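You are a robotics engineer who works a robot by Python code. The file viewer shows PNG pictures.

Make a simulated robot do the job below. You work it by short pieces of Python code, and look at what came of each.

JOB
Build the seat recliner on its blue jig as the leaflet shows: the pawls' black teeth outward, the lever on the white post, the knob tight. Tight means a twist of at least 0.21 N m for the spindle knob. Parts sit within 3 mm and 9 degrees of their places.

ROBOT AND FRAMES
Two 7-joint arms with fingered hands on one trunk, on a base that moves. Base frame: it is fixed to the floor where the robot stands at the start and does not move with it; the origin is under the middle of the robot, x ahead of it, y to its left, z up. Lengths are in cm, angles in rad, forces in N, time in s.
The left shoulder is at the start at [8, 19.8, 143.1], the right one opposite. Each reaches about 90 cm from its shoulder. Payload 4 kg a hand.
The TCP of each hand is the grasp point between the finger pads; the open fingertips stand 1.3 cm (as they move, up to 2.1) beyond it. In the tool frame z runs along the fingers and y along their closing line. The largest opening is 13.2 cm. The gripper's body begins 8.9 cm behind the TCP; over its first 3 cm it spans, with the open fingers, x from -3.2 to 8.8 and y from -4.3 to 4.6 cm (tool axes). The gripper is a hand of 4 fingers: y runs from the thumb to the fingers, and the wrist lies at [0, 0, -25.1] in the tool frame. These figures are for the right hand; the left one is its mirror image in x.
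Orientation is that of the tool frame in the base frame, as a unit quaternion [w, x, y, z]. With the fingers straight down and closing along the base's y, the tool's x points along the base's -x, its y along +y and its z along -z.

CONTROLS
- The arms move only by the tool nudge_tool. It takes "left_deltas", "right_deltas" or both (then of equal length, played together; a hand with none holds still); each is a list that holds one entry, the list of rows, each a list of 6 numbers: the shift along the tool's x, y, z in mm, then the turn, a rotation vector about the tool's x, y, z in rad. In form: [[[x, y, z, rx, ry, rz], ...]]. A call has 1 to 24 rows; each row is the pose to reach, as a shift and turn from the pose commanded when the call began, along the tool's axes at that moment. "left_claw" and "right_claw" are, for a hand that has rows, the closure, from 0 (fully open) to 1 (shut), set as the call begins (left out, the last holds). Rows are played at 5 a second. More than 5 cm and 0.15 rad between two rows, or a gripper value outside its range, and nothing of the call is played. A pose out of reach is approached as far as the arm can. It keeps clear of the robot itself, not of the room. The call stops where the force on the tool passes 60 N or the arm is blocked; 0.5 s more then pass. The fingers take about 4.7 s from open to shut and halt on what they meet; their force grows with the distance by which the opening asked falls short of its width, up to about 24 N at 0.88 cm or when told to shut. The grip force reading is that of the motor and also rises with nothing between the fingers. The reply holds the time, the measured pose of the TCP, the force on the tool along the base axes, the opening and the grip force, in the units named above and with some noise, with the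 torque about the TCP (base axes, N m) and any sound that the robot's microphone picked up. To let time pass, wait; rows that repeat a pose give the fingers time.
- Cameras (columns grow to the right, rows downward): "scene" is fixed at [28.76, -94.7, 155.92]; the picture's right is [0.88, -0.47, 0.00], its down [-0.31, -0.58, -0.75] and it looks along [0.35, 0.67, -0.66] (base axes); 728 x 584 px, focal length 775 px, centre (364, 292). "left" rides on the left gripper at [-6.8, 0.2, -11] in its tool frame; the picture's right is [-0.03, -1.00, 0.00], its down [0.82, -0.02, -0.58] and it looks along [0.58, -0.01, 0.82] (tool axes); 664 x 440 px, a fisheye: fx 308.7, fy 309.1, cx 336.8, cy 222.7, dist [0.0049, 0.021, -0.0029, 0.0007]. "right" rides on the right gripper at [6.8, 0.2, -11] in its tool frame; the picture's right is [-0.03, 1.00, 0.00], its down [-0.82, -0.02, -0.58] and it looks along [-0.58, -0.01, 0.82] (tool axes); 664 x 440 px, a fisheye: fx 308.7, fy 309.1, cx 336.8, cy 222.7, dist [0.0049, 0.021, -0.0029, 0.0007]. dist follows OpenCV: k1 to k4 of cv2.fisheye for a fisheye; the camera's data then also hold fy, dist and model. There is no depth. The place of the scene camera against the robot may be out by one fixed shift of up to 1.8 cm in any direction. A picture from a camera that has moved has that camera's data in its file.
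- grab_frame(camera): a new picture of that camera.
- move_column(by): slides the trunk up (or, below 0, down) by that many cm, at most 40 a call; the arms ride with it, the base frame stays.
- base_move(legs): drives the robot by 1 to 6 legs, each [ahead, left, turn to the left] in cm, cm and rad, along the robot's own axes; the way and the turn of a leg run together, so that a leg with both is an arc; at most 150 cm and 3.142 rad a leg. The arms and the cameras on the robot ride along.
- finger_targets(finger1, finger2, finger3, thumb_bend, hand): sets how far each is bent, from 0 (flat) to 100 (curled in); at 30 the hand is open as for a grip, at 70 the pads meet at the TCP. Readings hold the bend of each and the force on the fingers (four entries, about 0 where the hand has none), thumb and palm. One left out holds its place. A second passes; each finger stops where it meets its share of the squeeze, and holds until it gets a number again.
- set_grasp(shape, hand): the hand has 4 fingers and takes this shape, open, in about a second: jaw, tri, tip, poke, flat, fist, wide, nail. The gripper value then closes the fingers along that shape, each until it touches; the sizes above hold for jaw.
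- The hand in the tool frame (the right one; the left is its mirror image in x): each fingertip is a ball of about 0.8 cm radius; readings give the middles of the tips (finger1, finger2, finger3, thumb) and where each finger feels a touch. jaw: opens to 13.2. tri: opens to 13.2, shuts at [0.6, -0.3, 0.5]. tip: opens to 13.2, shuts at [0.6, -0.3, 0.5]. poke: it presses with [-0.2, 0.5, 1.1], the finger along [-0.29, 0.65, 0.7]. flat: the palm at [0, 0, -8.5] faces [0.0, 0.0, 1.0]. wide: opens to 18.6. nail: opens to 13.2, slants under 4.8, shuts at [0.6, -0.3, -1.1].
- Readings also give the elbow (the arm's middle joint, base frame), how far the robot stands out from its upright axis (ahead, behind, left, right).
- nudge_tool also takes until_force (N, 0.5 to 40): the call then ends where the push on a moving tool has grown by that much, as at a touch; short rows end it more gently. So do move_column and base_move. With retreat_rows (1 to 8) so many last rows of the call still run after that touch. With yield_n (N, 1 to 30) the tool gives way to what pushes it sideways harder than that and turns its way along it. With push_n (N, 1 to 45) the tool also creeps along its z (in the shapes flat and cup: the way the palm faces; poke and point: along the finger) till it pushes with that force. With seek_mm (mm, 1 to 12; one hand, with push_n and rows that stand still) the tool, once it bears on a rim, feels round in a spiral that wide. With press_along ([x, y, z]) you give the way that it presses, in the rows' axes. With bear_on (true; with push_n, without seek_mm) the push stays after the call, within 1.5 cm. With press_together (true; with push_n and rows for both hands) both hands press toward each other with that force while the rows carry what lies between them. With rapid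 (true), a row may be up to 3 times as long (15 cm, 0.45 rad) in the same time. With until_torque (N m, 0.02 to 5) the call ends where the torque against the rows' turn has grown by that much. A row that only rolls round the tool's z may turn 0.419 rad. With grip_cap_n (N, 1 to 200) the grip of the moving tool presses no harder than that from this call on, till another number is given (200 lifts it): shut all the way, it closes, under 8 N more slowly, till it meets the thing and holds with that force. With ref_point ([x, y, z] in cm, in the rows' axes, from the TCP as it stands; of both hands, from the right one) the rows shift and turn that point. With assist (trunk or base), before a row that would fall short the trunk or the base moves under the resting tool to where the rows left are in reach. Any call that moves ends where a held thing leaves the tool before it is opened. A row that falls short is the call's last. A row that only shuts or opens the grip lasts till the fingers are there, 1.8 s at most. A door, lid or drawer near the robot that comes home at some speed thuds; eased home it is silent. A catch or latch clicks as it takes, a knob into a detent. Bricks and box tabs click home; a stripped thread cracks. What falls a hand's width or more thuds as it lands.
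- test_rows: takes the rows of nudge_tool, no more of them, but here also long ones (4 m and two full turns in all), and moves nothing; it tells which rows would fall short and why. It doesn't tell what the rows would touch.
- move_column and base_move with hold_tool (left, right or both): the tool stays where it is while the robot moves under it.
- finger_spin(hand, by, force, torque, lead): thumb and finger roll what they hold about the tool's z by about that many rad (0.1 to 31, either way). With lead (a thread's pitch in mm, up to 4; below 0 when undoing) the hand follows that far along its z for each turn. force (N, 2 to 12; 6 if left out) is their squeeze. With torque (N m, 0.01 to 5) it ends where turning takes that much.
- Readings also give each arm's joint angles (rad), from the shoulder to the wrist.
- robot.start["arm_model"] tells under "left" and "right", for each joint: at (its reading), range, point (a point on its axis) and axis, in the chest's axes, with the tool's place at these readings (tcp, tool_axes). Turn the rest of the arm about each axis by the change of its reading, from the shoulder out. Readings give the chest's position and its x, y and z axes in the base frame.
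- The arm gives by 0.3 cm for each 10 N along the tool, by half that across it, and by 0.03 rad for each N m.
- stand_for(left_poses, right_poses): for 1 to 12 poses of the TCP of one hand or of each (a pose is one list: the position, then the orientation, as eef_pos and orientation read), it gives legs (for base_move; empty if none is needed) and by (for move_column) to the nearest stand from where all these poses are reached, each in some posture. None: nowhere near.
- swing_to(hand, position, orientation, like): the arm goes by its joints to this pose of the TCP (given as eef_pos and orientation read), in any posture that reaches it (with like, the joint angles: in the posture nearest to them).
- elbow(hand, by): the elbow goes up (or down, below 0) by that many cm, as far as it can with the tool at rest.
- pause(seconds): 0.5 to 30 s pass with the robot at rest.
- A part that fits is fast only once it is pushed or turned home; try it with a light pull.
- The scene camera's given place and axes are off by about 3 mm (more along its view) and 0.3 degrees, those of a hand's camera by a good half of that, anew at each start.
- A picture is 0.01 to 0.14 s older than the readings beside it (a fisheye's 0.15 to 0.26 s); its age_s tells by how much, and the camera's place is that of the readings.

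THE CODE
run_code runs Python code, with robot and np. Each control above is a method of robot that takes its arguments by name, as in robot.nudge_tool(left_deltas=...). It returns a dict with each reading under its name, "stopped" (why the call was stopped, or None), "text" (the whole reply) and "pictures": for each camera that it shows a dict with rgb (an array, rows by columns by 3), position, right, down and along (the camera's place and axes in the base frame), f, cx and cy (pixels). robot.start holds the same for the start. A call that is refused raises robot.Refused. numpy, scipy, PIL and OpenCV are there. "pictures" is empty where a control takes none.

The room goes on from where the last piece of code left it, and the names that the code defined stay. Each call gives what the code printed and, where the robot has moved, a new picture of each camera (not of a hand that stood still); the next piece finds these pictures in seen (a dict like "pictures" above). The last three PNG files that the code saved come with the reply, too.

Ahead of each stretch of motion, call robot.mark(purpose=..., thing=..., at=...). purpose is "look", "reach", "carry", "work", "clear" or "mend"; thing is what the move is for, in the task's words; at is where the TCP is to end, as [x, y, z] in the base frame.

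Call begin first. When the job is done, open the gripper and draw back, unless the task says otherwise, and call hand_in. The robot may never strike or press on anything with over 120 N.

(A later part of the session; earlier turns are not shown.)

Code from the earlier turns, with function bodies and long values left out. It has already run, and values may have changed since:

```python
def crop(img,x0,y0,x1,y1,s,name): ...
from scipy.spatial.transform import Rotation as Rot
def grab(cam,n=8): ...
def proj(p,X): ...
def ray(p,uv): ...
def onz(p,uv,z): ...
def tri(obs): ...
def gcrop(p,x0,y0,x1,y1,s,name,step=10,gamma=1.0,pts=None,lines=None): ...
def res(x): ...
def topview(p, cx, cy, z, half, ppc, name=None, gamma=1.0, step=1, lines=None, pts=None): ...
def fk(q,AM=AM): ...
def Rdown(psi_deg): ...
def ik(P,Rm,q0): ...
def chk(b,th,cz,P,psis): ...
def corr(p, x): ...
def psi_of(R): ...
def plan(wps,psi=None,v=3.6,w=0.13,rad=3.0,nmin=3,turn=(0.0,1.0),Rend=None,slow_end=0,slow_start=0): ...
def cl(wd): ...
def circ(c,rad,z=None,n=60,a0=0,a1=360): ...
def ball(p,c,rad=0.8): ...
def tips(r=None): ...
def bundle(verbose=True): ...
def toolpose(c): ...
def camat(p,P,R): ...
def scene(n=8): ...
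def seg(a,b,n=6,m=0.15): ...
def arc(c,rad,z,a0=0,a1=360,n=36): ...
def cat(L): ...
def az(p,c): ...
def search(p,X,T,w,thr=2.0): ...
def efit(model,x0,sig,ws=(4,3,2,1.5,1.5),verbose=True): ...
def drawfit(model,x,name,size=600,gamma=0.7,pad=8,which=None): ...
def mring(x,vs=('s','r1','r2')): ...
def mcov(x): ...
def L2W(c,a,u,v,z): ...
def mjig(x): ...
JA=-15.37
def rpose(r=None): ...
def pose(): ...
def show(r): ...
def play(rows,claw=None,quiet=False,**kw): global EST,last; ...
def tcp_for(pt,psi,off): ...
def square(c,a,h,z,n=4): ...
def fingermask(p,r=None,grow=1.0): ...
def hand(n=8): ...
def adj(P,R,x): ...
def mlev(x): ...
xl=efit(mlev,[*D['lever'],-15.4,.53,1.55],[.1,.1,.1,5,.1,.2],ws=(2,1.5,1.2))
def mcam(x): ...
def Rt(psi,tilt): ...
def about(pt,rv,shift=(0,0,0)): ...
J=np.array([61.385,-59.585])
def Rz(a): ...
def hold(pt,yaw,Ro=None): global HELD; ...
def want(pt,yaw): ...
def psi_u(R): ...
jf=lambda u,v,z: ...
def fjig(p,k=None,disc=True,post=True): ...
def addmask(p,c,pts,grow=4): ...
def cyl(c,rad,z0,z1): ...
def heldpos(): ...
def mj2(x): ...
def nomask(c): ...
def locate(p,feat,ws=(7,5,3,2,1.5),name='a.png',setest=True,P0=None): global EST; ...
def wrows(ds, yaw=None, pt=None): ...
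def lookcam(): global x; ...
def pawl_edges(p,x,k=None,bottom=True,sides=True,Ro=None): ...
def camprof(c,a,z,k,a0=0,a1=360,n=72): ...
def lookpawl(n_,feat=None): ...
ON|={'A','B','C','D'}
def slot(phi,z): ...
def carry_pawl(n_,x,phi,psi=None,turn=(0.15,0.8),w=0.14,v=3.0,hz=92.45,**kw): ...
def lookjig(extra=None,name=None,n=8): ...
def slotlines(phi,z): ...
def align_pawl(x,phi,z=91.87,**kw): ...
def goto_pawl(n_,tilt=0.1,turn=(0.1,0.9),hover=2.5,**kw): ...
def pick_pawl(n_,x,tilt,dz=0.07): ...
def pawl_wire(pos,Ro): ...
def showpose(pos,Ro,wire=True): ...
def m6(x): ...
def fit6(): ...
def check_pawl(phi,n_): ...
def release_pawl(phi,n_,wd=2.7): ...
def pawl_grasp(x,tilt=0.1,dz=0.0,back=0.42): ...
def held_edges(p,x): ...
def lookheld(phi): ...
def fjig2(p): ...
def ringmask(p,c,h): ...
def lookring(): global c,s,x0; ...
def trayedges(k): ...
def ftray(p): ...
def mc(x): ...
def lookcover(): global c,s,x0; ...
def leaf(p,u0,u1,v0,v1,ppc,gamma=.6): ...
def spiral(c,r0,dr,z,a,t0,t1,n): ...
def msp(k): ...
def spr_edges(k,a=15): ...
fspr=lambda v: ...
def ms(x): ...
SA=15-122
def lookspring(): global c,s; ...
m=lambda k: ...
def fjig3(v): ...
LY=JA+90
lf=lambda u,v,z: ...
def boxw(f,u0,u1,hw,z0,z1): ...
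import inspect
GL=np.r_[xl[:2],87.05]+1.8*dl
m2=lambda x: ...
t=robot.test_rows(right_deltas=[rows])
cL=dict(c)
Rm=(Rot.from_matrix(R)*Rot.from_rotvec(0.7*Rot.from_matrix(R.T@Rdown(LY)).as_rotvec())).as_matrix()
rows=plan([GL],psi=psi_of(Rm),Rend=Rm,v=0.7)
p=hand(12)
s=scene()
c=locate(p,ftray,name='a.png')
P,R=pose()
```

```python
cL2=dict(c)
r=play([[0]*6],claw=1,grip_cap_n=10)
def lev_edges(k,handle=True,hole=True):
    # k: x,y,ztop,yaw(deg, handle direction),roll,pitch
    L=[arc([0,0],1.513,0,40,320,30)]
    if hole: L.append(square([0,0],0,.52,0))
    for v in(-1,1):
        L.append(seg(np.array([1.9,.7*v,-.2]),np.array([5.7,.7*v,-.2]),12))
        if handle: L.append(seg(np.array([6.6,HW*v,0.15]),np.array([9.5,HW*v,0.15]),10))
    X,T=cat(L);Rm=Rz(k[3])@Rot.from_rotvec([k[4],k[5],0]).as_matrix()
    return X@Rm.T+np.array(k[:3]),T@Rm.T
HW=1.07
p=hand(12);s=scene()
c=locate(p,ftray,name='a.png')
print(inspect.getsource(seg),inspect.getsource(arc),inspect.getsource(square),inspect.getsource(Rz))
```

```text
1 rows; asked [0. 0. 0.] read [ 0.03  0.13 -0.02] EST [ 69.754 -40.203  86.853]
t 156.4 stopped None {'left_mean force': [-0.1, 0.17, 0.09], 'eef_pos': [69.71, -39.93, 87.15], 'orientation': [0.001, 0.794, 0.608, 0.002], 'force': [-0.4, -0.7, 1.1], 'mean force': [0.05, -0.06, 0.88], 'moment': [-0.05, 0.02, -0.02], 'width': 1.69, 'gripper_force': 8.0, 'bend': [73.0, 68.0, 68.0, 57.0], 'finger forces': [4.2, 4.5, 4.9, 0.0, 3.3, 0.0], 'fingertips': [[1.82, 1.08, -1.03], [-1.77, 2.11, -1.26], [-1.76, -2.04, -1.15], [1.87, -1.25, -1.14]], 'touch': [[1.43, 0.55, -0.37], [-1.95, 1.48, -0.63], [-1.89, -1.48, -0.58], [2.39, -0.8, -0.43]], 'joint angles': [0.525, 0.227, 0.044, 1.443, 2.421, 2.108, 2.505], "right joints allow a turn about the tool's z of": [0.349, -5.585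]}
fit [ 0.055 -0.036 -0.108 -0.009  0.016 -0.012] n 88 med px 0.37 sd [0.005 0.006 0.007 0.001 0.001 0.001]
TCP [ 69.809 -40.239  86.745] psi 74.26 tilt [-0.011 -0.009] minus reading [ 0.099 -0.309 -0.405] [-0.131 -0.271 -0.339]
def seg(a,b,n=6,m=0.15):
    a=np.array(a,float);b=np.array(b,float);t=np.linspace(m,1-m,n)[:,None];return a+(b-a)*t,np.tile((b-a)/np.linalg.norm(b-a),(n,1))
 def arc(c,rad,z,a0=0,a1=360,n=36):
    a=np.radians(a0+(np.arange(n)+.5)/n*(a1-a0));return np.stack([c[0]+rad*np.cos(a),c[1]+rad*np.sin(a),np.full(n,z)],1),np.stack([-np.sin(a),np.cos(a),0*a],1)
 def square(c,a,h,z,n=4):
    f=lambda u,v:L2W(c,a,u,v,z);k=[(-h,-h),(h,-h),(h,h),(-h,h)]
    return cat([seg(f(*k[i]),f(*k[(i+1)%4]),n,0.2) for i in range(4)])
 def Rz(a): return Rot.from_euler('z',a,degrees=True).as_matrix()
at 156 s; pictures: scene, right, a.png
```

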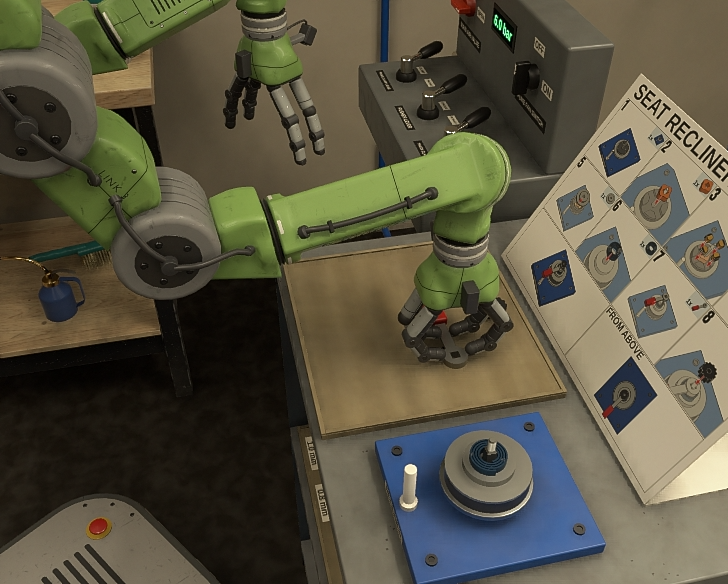

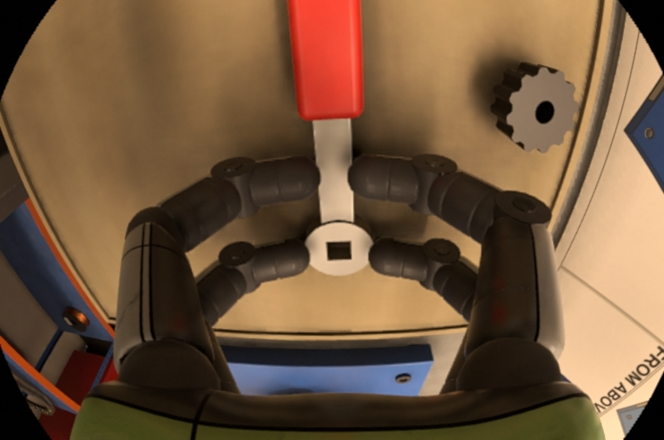

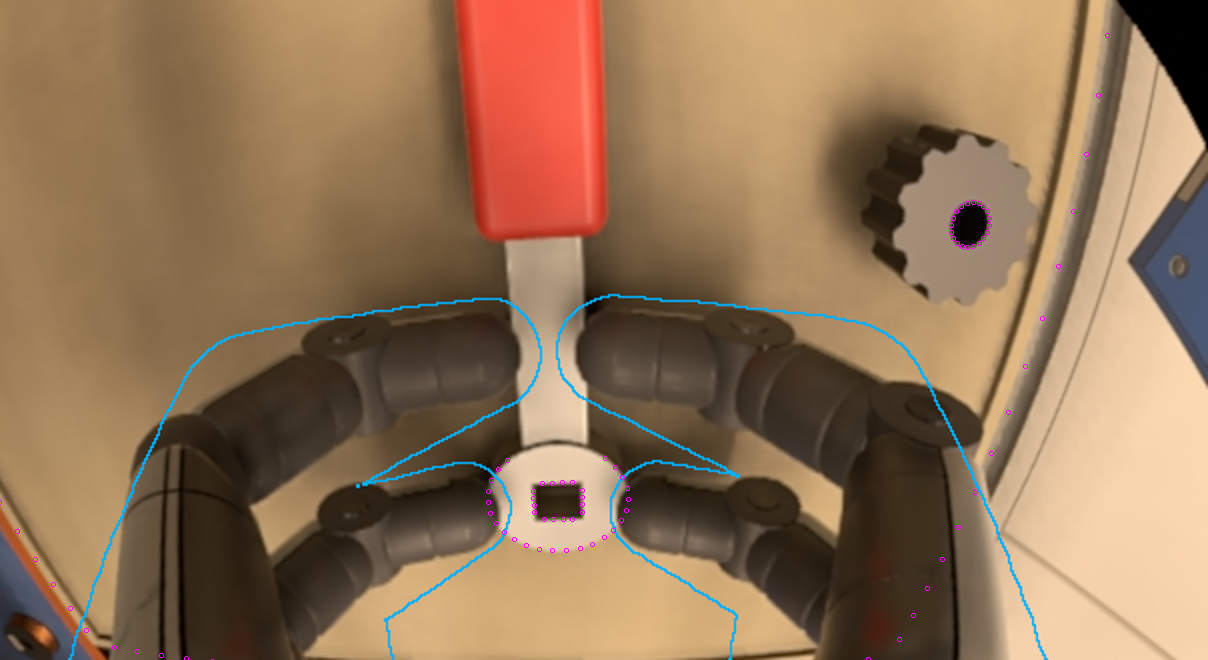

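```python
ON.discard('lever')
# lever model dims from the views before the grip
def lev_edges(k,handle=True,hole=True,dims=None):
    hr,hh,aw,hw,u1=LD if dims is None else dims
    L=[arc([0,0],hr,0,40,320,30)]
    if hole: L.append(square([0,0],0,hh,0))
    for v in(-1,1):
        L.append(seg([1.9,aw*v,-.2],[5.7,aw*v,-.2],14,0))
        if handle: L.append(seg([6.6,hw*v,0.1],[9.5,hw*v,0.1],10,0))
    X,T=cat(L);Rm=Rz(k[3])@Rot.from_rotvec([k[4],k[5],0]).as_matrix()
    return X@Rm.T+np.array(k[:3]),T@Rm.T
LD=[1.513,.52,.7,1.05,6.]
k0=[*xl[:3],LY,0,0]
md=lambda x:[(v,lev_edges(x[:6],dims=[*x[6:],6])) for v in (cL,cL2)]
x=efit(md,k0+LD[:4],[.03,.03,.01,.5,.003,.003,.05,.05,.1,.1],ws=(3,2,1.5));LD=[*x[6:],6]
drawfit(md,x,'c.png',600)
c=locate(p,ftray,name=None)
ml=lambda x:[(c,lev_edges(x))]
x=efit(ml,[*xl[:3],LY+1.5,0,0],[.1,.1,.05,2,.02,.02],ws=(5,3,2,1.5))
hold(x[:3],x[3])
robot.mark(purpose='carry',thing='lever',at=want([*J,94.05],LY+90)[0].tolist())
P,R=pose()
rows=plan([P+[0,0,3.0]],v=0.8);rows.append(rows[-1])
r=play(rows)
p=hand(12);s=scene();c=locate(p,ftray,name='a.png')
P,R=pose();h=heldpos()
x=efit(ml,[*h,psi_of(R@HELD[1]),0,0],[.1,.1,.1,2,.05,.05],ws=(5,3,2,1.5));print('in tool',R.T@(x[:3]-P),HELD[0])
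drawfit(lambda x:ml(x)+[(s,lev_edges(x))],x,'b.png',650,pad=15)
```

```text
fit [ 69.334 -42.012  87.64   74.519  -0.002   0.001   1.513   0.513   0.668   1.034] n 187 med px 0.3 sd [0.003 0.008 0.009 0.029 0.003 0.003 0.003 0.004 0.004 0.004]
fit [-0.104 -0.01   0.136 -0.     0.002  0.005] n 58 med px 0.16 sd [0.013 0.01  0.011 0.001 0.001 0.001]
TCP [ 69.705 -40.249  86.881] psi 75.21 tilt [0.004 0.   ] minus reading [-0.005 -0.319 -0.269] [-0.235 -0.281 -0.203]
fit [ 69.202 -42.167  87.567  75.851   0.015   0.029] n 67 med px 0.28 sd [0.007 0.021 0.023 0.043 0.009 0.004]
7 rows; asked [ 0. -0.  3.] read [-0.01 -0.03  2.97] EST [ 69.705 -40.249  89.881]
t 158.0 stopped None {'eef_pos': [69.7, -39.96, 90.12], 'orientation': [0.001, 0.794, 0.608, 0.002], 'force': [-0.8, -1.0, -0.2], 'moment': [-0.01, 0.01, -0.01], 'width': 1.53, 'gripper_force': 9.9, 'bend': [73.0, 69.0, 68.0, 57.0], 'finger forces': [7.2, 7.7, 8.3, 0.0, 6.6, 0.0], 'fingertips': [[1.82, 1.08, -1.03], [-1.85, 2.0, -1.08], [-1.85, -2.0, -0.92], [1.87, -1.25, -1.14]], 'touch': [[1.46, 0.61, -0.26], [-1.86, 1.45, -0.59], [-1.97, -1.55, -0.35], [2.37, -0.8, -0.3]], 'joint angles': [0.525, 0.204, 0.105, 1.499, 2.33, 2.258, 2.412], "right joints allow a turn about the tool's z of": [0.524, -5.585]}
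fit [-0.021 -0.031  0.058 -0.001 -0.004  0.005] n 60 med px 0.14 sd [0.015 0.011 0.012 0.001 0.001 0.001]
TCP [ 69.683 -40.28   89.939] psi 75.21 tilt [0.008 0.001] minus reading [-0.017 -0.32  -0.181] [-0.203 -0.238 -0.245]
fit [ 69.14  -42.245  90.459  75.47   -0.026   0.015] n 66 med px 0.3 sd [0.008 0.023 0.027 0.046 0.01  0.004]
in tool [-2.037 -0.02  -0.525] [-1.981  0.006 -0.689]
at 158 s; pictures: scene, right, c.png, a.png, b.png
```

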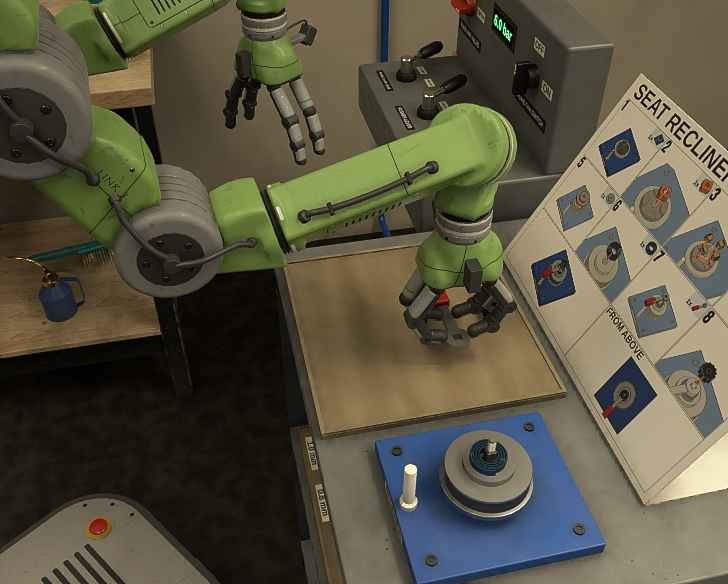

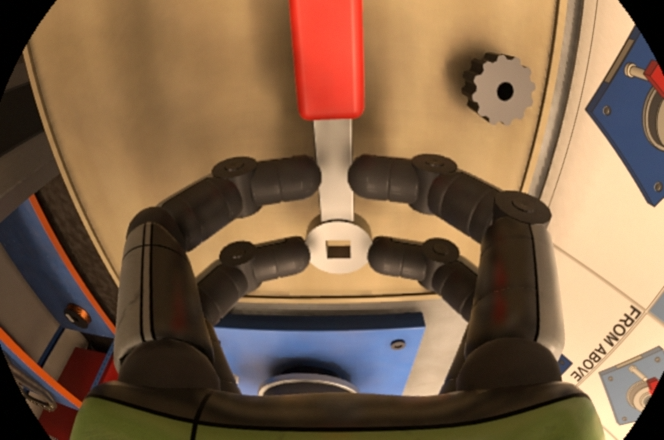

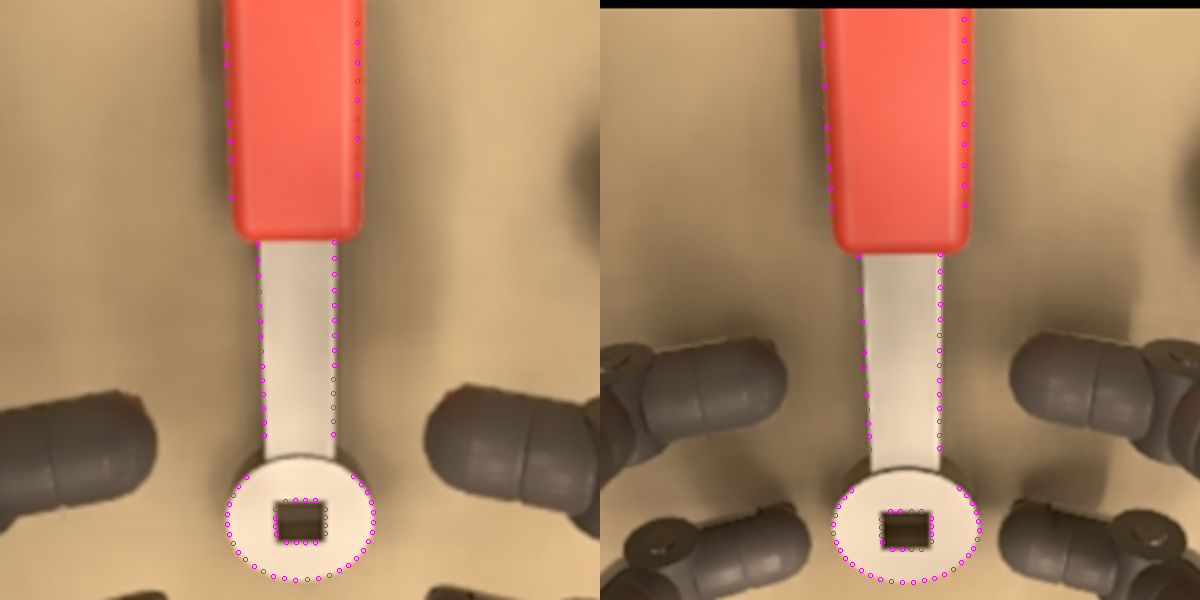

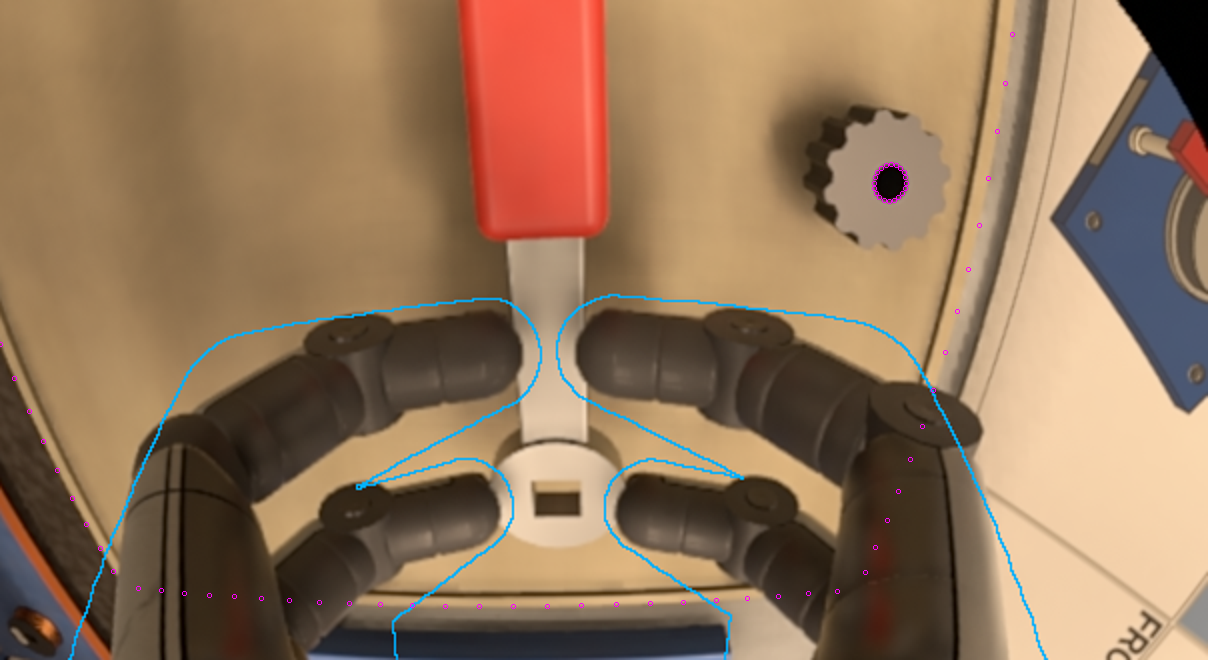

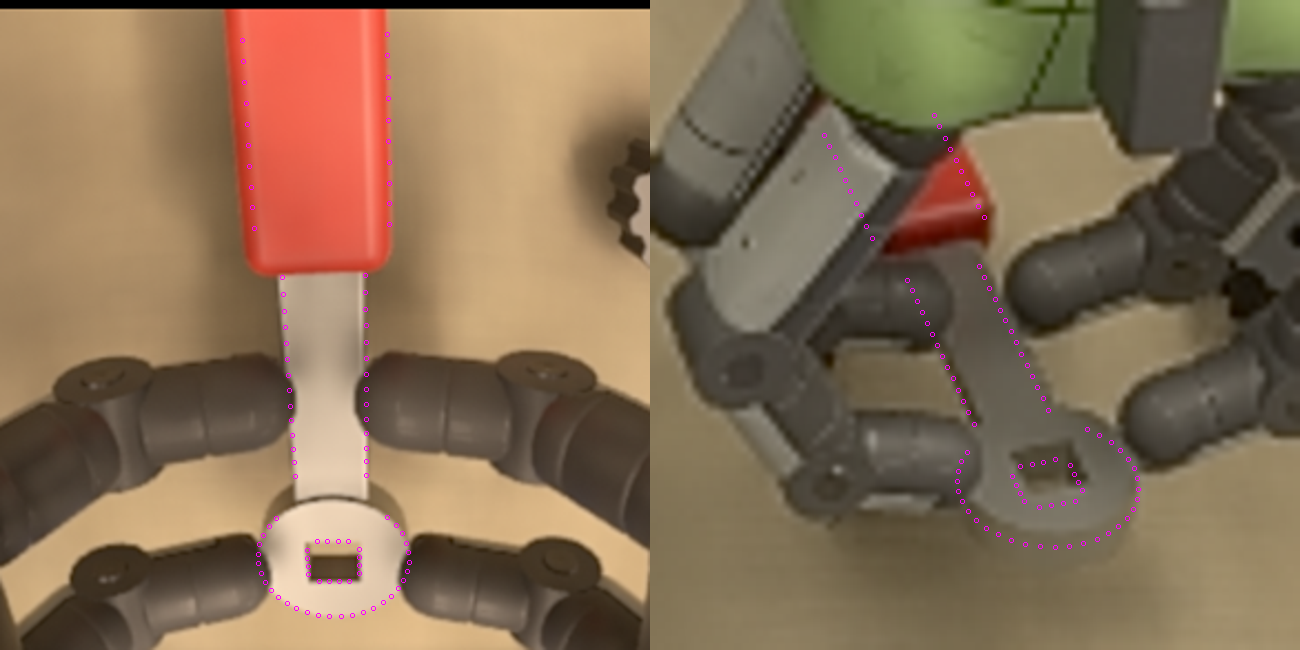

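```python
def redness(v):
    q=dict(v);im=v['rgb'].astype(np.float32);g=np.clip((im[...,0]-im[...,1])*1.5,0,255);q['rgb']=np.repeat(g[...,None],3,2)
    for k in list(q):
        if k.startswith('_') or k in('g','gray'): del q[k]
    return q
def levT(k,L):
    X,T=cat(L);Rm=Rz(k[3])@Rot.from_rotvec([k[4],k[5],0]).as_matrix();return X@Rm.T+np.array(k[:3]),T@Rm.T
def lev_metal(k,v,hole=True):
    a=az(v,k)-k[3]
    L=[arc([0,0],1.513,0,40,320,30)]
    if abs((a+180)%360-180)<30: L+=[arc([0,0],1.513,0,-40,40,8),arc([0,0],1.5,-.8,35,65,4),arc([0,0],1.5,-.8,-65,-35,4)]
    if hole: L.append(square([0,0],0,.515,0))
    for w in(-1,1): L.append(seg([1.9,.67*w,-.2],[5.7,.67*w,-.2],14,0))
    return levT(k,L)
def lev_red(k,hw=1.1,u0=6.0,z=0.2): return levT(k,[seg([6.6,hw*w,z],[9.5,hw*w,z],10,0) for w in(-1,1)]+[seg([u0,-.6,z],[u0,.6,z],6,0)])
rL,rL2=redness(cL),redness(cL2)
md=lambda x:[(v,lev_metal(x,v)) for v in (cL,cL2)]+[(v,lev_red(x,*x[6:])) for v in (rL,rL2)]
x=efit(md,k0+[1.1,6,.2],[.03,.03,.01,.5,.003,.003,.1,.2,.2],ws=(4,3,2,1.5));RD=x[6:]
drawfit(md,x,'c.png',450,which=[1,3])
rc=redness(c)
ml=lambda x:[(c,lev_metal(x,c)),(rc,lev_red(x,*RD)),(s,levT(x,[square([0,0],0,.515,0),arc([0,0],1.513,0,110,240,14)]))]
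P,R=pose()
x=efit(ml,[69.17,-42.15,90.6,75.8,0,0],[.1,.1,.1,2,.03,.03],ws=(4,3,2,1.5));print('in tool',R.T@(x[:3]-P),HELD[0])
drawfit(ml,x,'b.png',500,pad=15)
```

```text
fit [ 69.327 -42.012  87.635  74.059   0.001   0.003   1.095   5.796   0.05 ] n 231 med px 0.16 sd [0.003 0.007 0.008 0.025 0.003 0.002 0.011 0.029 0.107]
fit [ 69.193 -42.093  90.665  76.178  -0.033  -0.024] n 116 med px 0.2 sd [0.005 0.007 0.009 0.039 0.008 0.002]
in tool [-1.876 -0.006 -0.731] [-1.981  0.006 -0.689]
at 158 s; pictures: c.png, b.png
```

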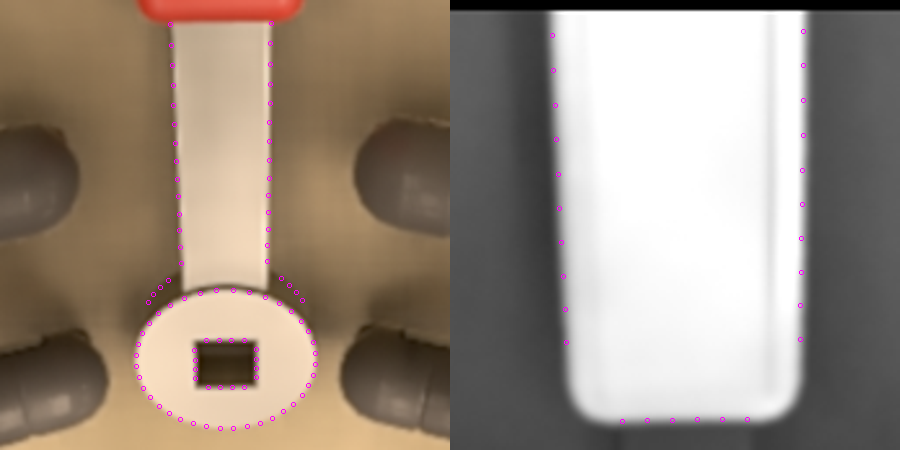

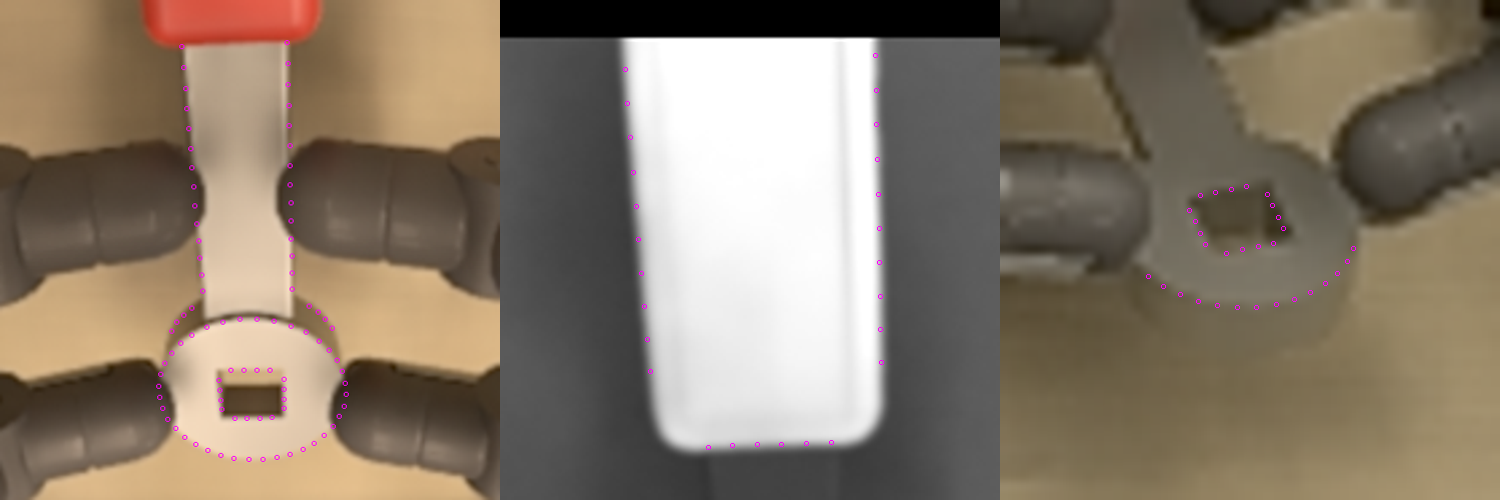

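```python
hold(x[:3],x[3],Ro=Rz(x[3])@Rot.from_rotvec([x[4]*.4,x[5]*.6,0]).as_matrix())
YL=JA+180
Pt,Rt_=want([*J,97.6],YL);P,R=pose();print(Pt,psi_of(Rt_),Rt_[:,2])
rows=plan([P+[-0.5,-1.5,8.0],Pt+[1.5,4.0,2.0],Pt],psi=psi_of(Rt_),Rend=Rt_,rad=5,v=2.8,w=0.12,turn=(0.08,0.95),slow_end=0.8);rows.append(rows[-1])
t=robot.test_rows(right_deltas=[rows]);print(len(rows),t['text'])
for q in rows:
    Rq=R@Rot.from_rotvec(q[3:]).as_matrix();Pq=P+R@np.array(q[:3])/10;h=Pq+Rq@HELD[0];print(h,round(np.linalg.norm(h[:2]-J),1),round(psi_of(Rq)))
```

```text
[ 59.594 -59.058  96.846] 163.67008935497395 [ 0.01  -0.009 -1.   ]
20 every row is in reach
right fingertips at the last pose, as now bent (base frame): [[58.0, -57.0, 98.2], [61.7, -57.2, 98.2], [60.6, -61.1, 98.2], [57.2, -59.3, 98.2]]
[ 69.156 -42.203  91.253] 19.0 75
[ 69.06  -42.538  93.018] 18.7 76
[ 69.084 -43.069  95.411] 18.2 82
[ 68.874 -43.919  97.093] 17.4 88
[ 68.443 -45.052  98.117] 16.2 95
[ 67.933 -46.245  98.67 ] 14.9 101
[ 67.405 -47.41   98.92 ] 13.6 108
[ 66.878 -48.526  99.022] 12.3 114
[ 66.349 -49.606  99.104] 11.1 121
[ 65.805 -50.668  99.187] 10.0 127
[ 65.232 -51.736  99.271] 8.7 134
[ 64.616 -52.839  99.346] 7.5 140
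[ 63.946 -54.026  99.365] 6.1 147
[ 63.205 -55.372  99.267] 4.6 153
[ 62.384 -57.009  98.885] 2.8 159
[ 61.886 -58.252  98.273] 1.4 163
[ 61.603 -59.004  97.89 ] 0.6 164
[ 61.439 -59.44   97.673] 0.2 164
[ 61.385 -59.585  97.6  ] 0.0 164
[ 61.385 -59.585  97.6  ] 0.0 164
at 158 s; pictures: scene
```

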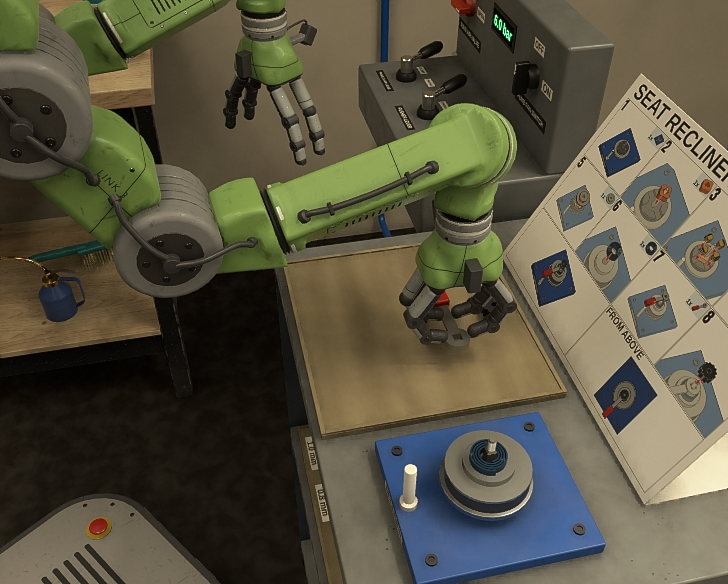

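```python
r=play(rows)
def levpose():
    P,R=pose();Ro=R@HELD[1];a=psi_of(Ro);e=Rot.from_matrix(Rz(a).T@Ro).as_rotvec();return np.r_[heldpos(),a,e[:2]]
def levmask(p,c0,k):
    Rm=Rz(k[3]);W=lambda A:np.array(A,float)@Rm.T+k[:3]
    addmask(p,c0,cyl(k,1.55,k[2]-.8,k[2]),5)
    addmask(p,c0,W([[u,v,z] for u in(1,6) for v in(-.7,.7) for z in(-.6,-.2)]),6)
    addmask(p,c0,W([[u,v,z] for u in(5.7,8,10.5) for v in(-1.15,1.15) for z in(-.7,.5)]),6)
def looklever():
    global c,s,rc,p
    p=hand(12);s=scene();fm=p['mask'].copy();c0=camat(p,*pose());levmask(p,c0,levpose());addmask(p,c0,cyl(J,3.9,91.5,91.7),0)
    c=locate(p,fjig3,name='a.png');c['mask']=fm;k=levpose()
    if k[2]<95.7: addmask(c,c,cyl(J,.4,k[2],95.8),1)
    rc=redness(c)
    m=lambda x:[(c,lev_metal(x,c)),(rc,lev_red(x,*RD))]
    x=efit(m,k,[.1,.1,.012,1,.006,.004],ws=(3,2,1.5));P,R=pose()
    print('off (jig u,v)',(Rz(JA).T@np.r_[x[:2]-J,0])[:2],'world',x[:2]-J,'top',x[2],'yaw err',x[3]-YL,'in tool',R.T@(x[:3]-P),HELD[0])
    tip=arc(J,.31,95.74,n=12)
    drawfit(lambda x:[(c,cat([levT(x,[arc([0,0],1.513,0,n=30),square([0,0],0,.515,0)]),tip,square(J,JA,.5,94.25)])),(s,cat([levT(x,[arc([0,0],1.513,0,n=30),square([0,0],0,.515,0)]),lev_red(x,*RD),tip]))],x,'b.png',650,pad=12)
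    return x
x=looklever()
```

```text
20 rows; asked [-10.089 -18.778   6.907] read [-10.2  -18.73   7.11] EST [ 59.594 -59.058  96.846]
t 162.4 stopped None {'eef_pos': [59.5, -58.69, 97.23], 'orientation': [0.002, 0.148, 0.989, -0.004], 'force': [-1.1, -0.1, -0.6], 'moment': [-0.04, -0.05, -0.01], 'width': 1.53, 'gripper_force': 9.7, 'bend': [73.0, 69.0, 68.0, 58.0], 'finger forces': [7.3, 8.5, 9.6, 0.0, 5.9, 0.0], 'fingertips': [[1.82, 1.08, -1.03], [-1.85, 2.0, -1.08], [-1.81, -2.0, -1.14], [1.87, -1.25, -1.14]], 'touch': [[1.39, 0.58, -0.35], [-1.93, 1.54, -0.48], [-1.88, -1.5, -0.39], [2.39, -0.79, -0.43]], 'joint angles': [1.033, -0.084, 0.691, 1.332, 2.152, 2.501, 0.194], "right joints allow a turn about the tool's z of": [2.967, -3.491]}
fit [-0.015  0.065  0.016  0.003  0.003 -0.001] n 59 med px 0.16 sd [0.035 0.032 0.021 0.003 0.004 0.001]
TCP [ 59.579 -58.993  96.862] psi 162.95 tilt [-0.002 -0.007] minus reading [ 0.079 -0.303 -0.368] [ 0.149 -0.277 -0.101]
fit [ 61.384 -59.552  97.587 163.901  -0.001  -0.015] n 86 med px 0.23 sd [0.007 0.005 0.009 0.039 0.005 0.002]
off (jig u,v) [-0.01   0.032] world [-0.001  0.033] top 97.58747234190845 yaw err -0.7294117967541638 in tool [-1.89  -0.01  -0.724] [-1.876 -0.006 -0.731]
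at 162 s; pictures: scene, right, a.png, b.png
```

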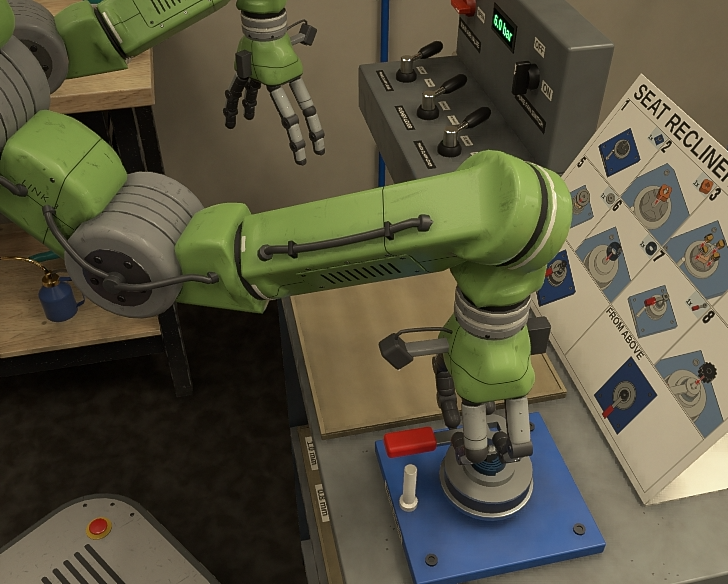

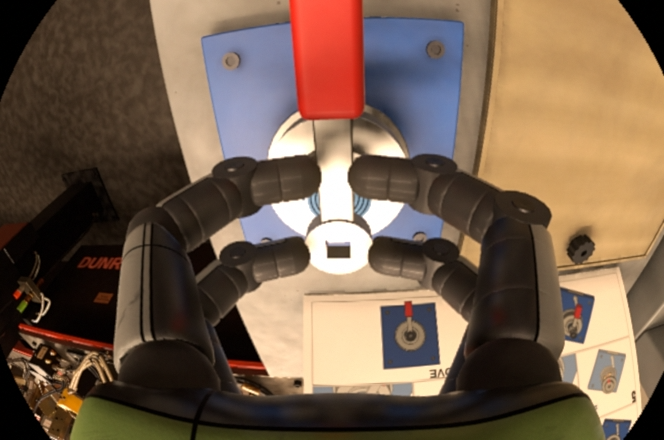

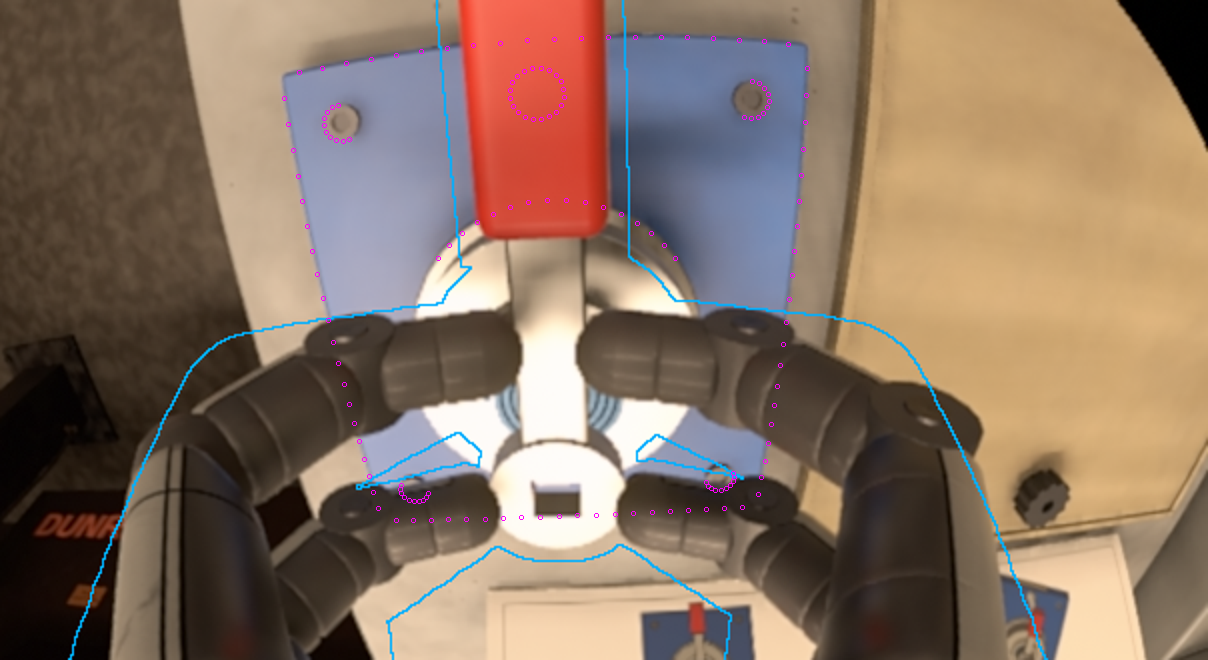

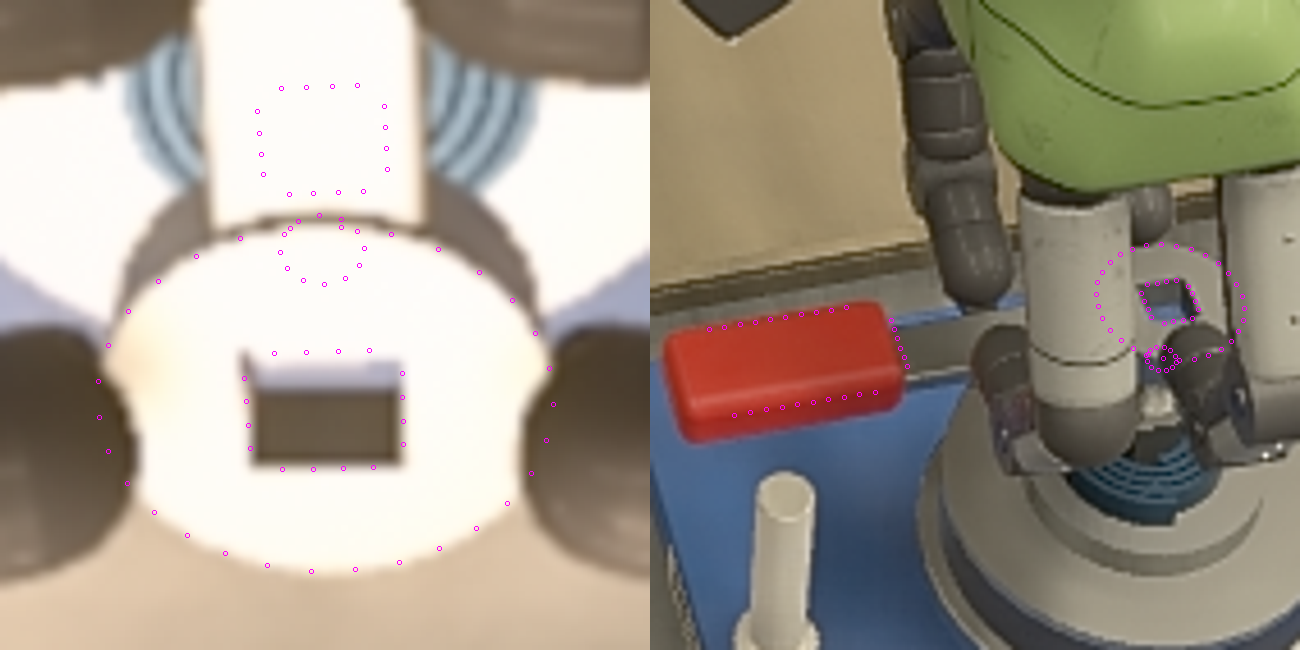

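```python
gcrop(p,370,290,450,380,11,'c.png',step=0,gamma=.8)
hold(x[:3],x[3],Ro=Rz(x[3])@Rot.from_rotvec([x[4],x[5],0]).as_matrix())
d=np.r_[(J-x[:2])*.85,0]
zs=[-.3,-.7,-1.05,-1.35,-1.65,-1.95,-2.15,-2.15]
rows=wrows([d+[0,0,z] for z in zs],yaw=0.65)
r=play(rows,until_force=3)
x=looklever()
```

```text
8 rows; asked [-0.006 -0.049 -2.15 ] read [ 0.02 -0.13 -2.09] EST [ 59.573 -59.042  94.712]
t 164.2 stopped None {'eef_pos': [59.52, -58.82, 95.14], 'orientation': [0.002, 0.143, 0.99, -0.004], 'force': [-0.2, 0.2, -0.8], 'moment': [-0.01, -0.01, 0.0], 'width': 1.56, 'gripper_force': 10.3, 'bend': [73.0, 69.0, 68.0, 58.0], 'finger forces': [7.1, 8.7, 10.0, 0.0, 5.7, 0.0], 'fingertips': [[1.82, 1.08, -1.03], [-1.85, 2.0, -1.08], [-1.81, -2.0, -1.14], [1.78, -1.3, -1.14]], 'touch': [[1.34, 0.61, -0.46], [-1.97, 1.42, -0.52], [-1.91, -1.44, -0.37], [1.78, -0.81, -0.37]], 'joint angles': [1.035, -0.059, 0.613, 1.337, 2.224, 2.405, 0.255], "right joints allow a turn about the tool's z of": [2.793, -3.491]}
fit [-0.061 -0.035  0.066  0.005 -0.002  0.   ] n 62 med px 0.24 sd [0.019 0.024 0.014 0.002 0.002 0.001]
TCP [ 59.512 -59.077  94.779] psi 163.41 tilt [ 0.003 -0.004] minus reading [-0.008 -0.257 -0.361] [-0.103 -0.185 -0.156]
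fit [ 61.336 -59.604  95.515 164.75   -0.006  -0.011] n 80 med px 0.17 sd [0.007 0.005 0.009 0.039 0.005 0.002]
off (jig u,v) [-0.042 -0.032] world [-0.049 -0.019] top 95.51495033453136 yaw err 0.11999999152402552 in tool [-1.901  0.014 -0.728] [-1.89  -0.01  -0.724]
at 164 s; pictures: scene, right, c.png, a.png, b.png
```

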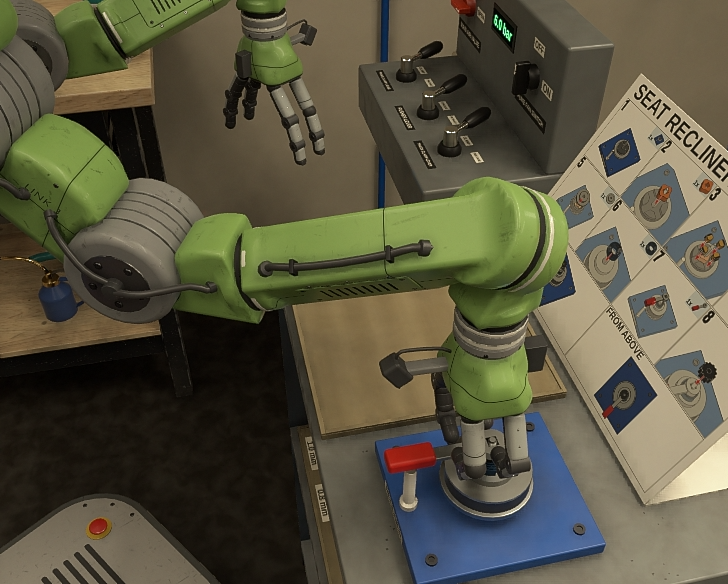

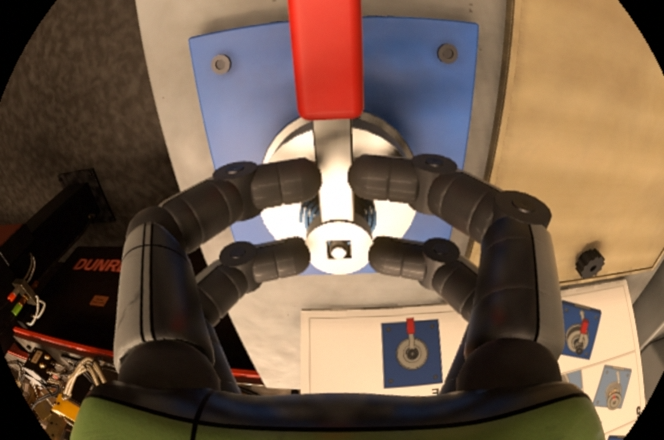

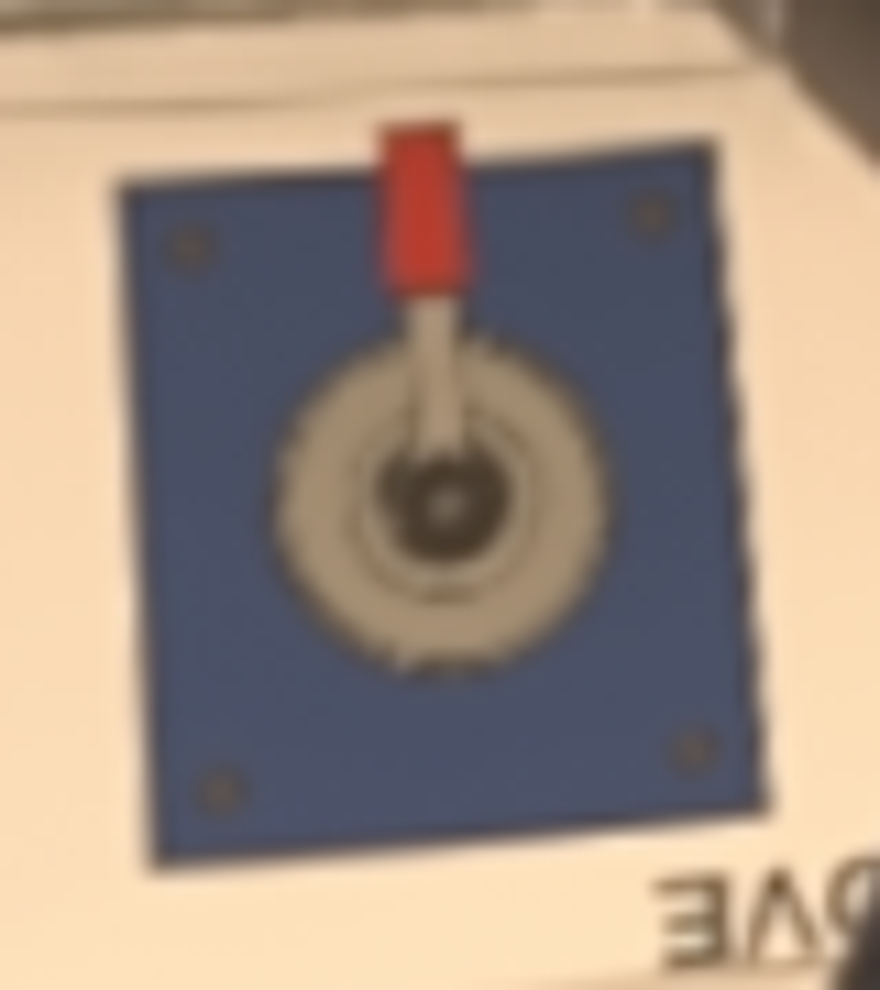

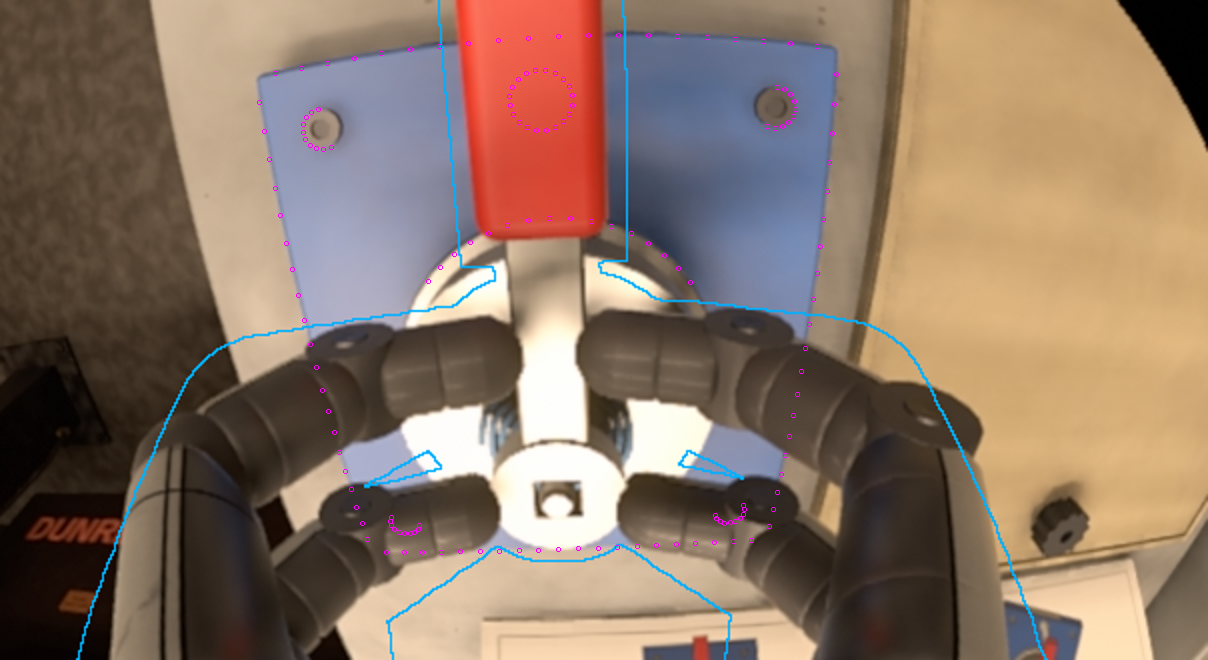

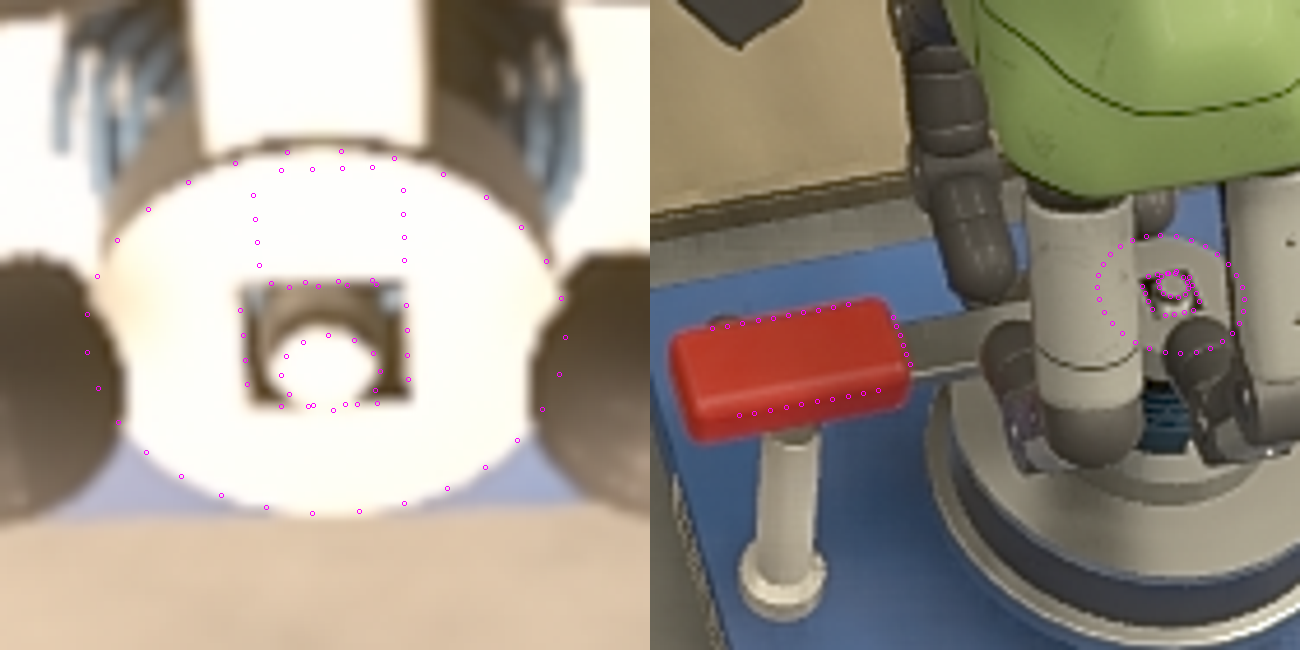

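```python
cc=nomask(c)
xt=efit(lambda k:[(cc,arc(k,k[2],95.74,JA+180-125,JA+180+125,18))],[*J,.33],[.1,.1,.02],ws=(2,1.5))
off=x[:2]-xt[:2];print('hole minus tip',off)
hold(x[:3],x[3],Ro=Rz(x[3])@Rot.from_rotvec([x[4],x[5],0]).as_matrix())
d=np.r_[-(0.7*off+0.3*(x[:2]-J))*.85,0];print(d)
assert np.linalg.norm(d)<.08
zs=[-.15,-.3,-.45,-.6,-.8,-1.0,-1.2,-1.35,-1.5,-1.6,-1.7,-1.7]
rows=wrows([d+[0,0,z] for z in zs])
r=play(rows,until_force=3.5)
x=looklever()
```

```text
fit [ 61.332 -59.622   0.324] n 18 med px 0.15 sd [0.01  0.006 0.005]
hole minus tip [0.004 0.018]
[ 0.01  -0.006  0.   ]
12 rows; asked [ 0.01  -0.006 -1.7  ] read [ 0.06  0.15 -1.13] EST [ 59.572 -58.927  93.649]
t 166.4 stopped stopped in row 9 (right hand): the force on the tool changed by as much as was asked; the commanded pose now lies on the row's line, as far along as the tool got {'eef_pos': [59.58, -58.67, 94.01], 'orientation': [0.002, 0.143, 0.99, -0.004], 'force': [-0.3, 0.6, -1.2], 'moment': [0.0, 0.01, 0.0], 'width': 1.57, 'gripper_force': 10.2, 'bend': [73.0, 69.0, 68.0, 58.0], 'finger forces': [7.1, 8.1, 10.5, 0.1, 4.8, 0.1], 'fingertips': [[1.82, 1.08, -1.03], [-1.85, 2.0, -1.08], [-1.81, -2.0, -1.14], [1.98, -1.29, -1.08]], 'touch': [[1.41, 0.56, -0.38], [-1.89, 1.46, -0.46], [-1.92, -1.51, -0.44], [2.38, -0.78, -0.43]], 'joint angles': [1.035, -0.049, 0.579, 1.335, 2.255, 2.36, 0.288], "right joints allow a turn about the tool's z of": [2.793, -3.491], 'stopped in row 9 (right hand)': "the force on the tool changed by as much as was asked; the commanded pose now lies on the row's line, as far along as the tool got"}
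fit [-0.03  -0.108  0.001 -0.002 -0.003 -0.002] n 68 med px 0.22 sd [0.01  0.02  0.01  0.002 0.001 0.001]
TCP [ 59.542 -59.035  93.649] psi 163.41 tilt [ 0.004 -0.009] minus reading [-0.038 -0.365 -0.361] [-0.007 -0.212 -0.221]
fit [ 61.355 -59.561  94.382 164.651  -0.002  -0.013] n 72 med px 0.15 sd [0.007 0.005 0.01  0.04  0.005 0.002]
off (jig u,v) [-0.036  0.015] world [-0.03   0.024] top 94.38181651692925 yaw err 0.02116102205272341 in tool [-1.892  0.008 -0.72 ] [-1.901  0.014 -0.728]
at 166 s; pictures: scene, right, a.png, b.png
```

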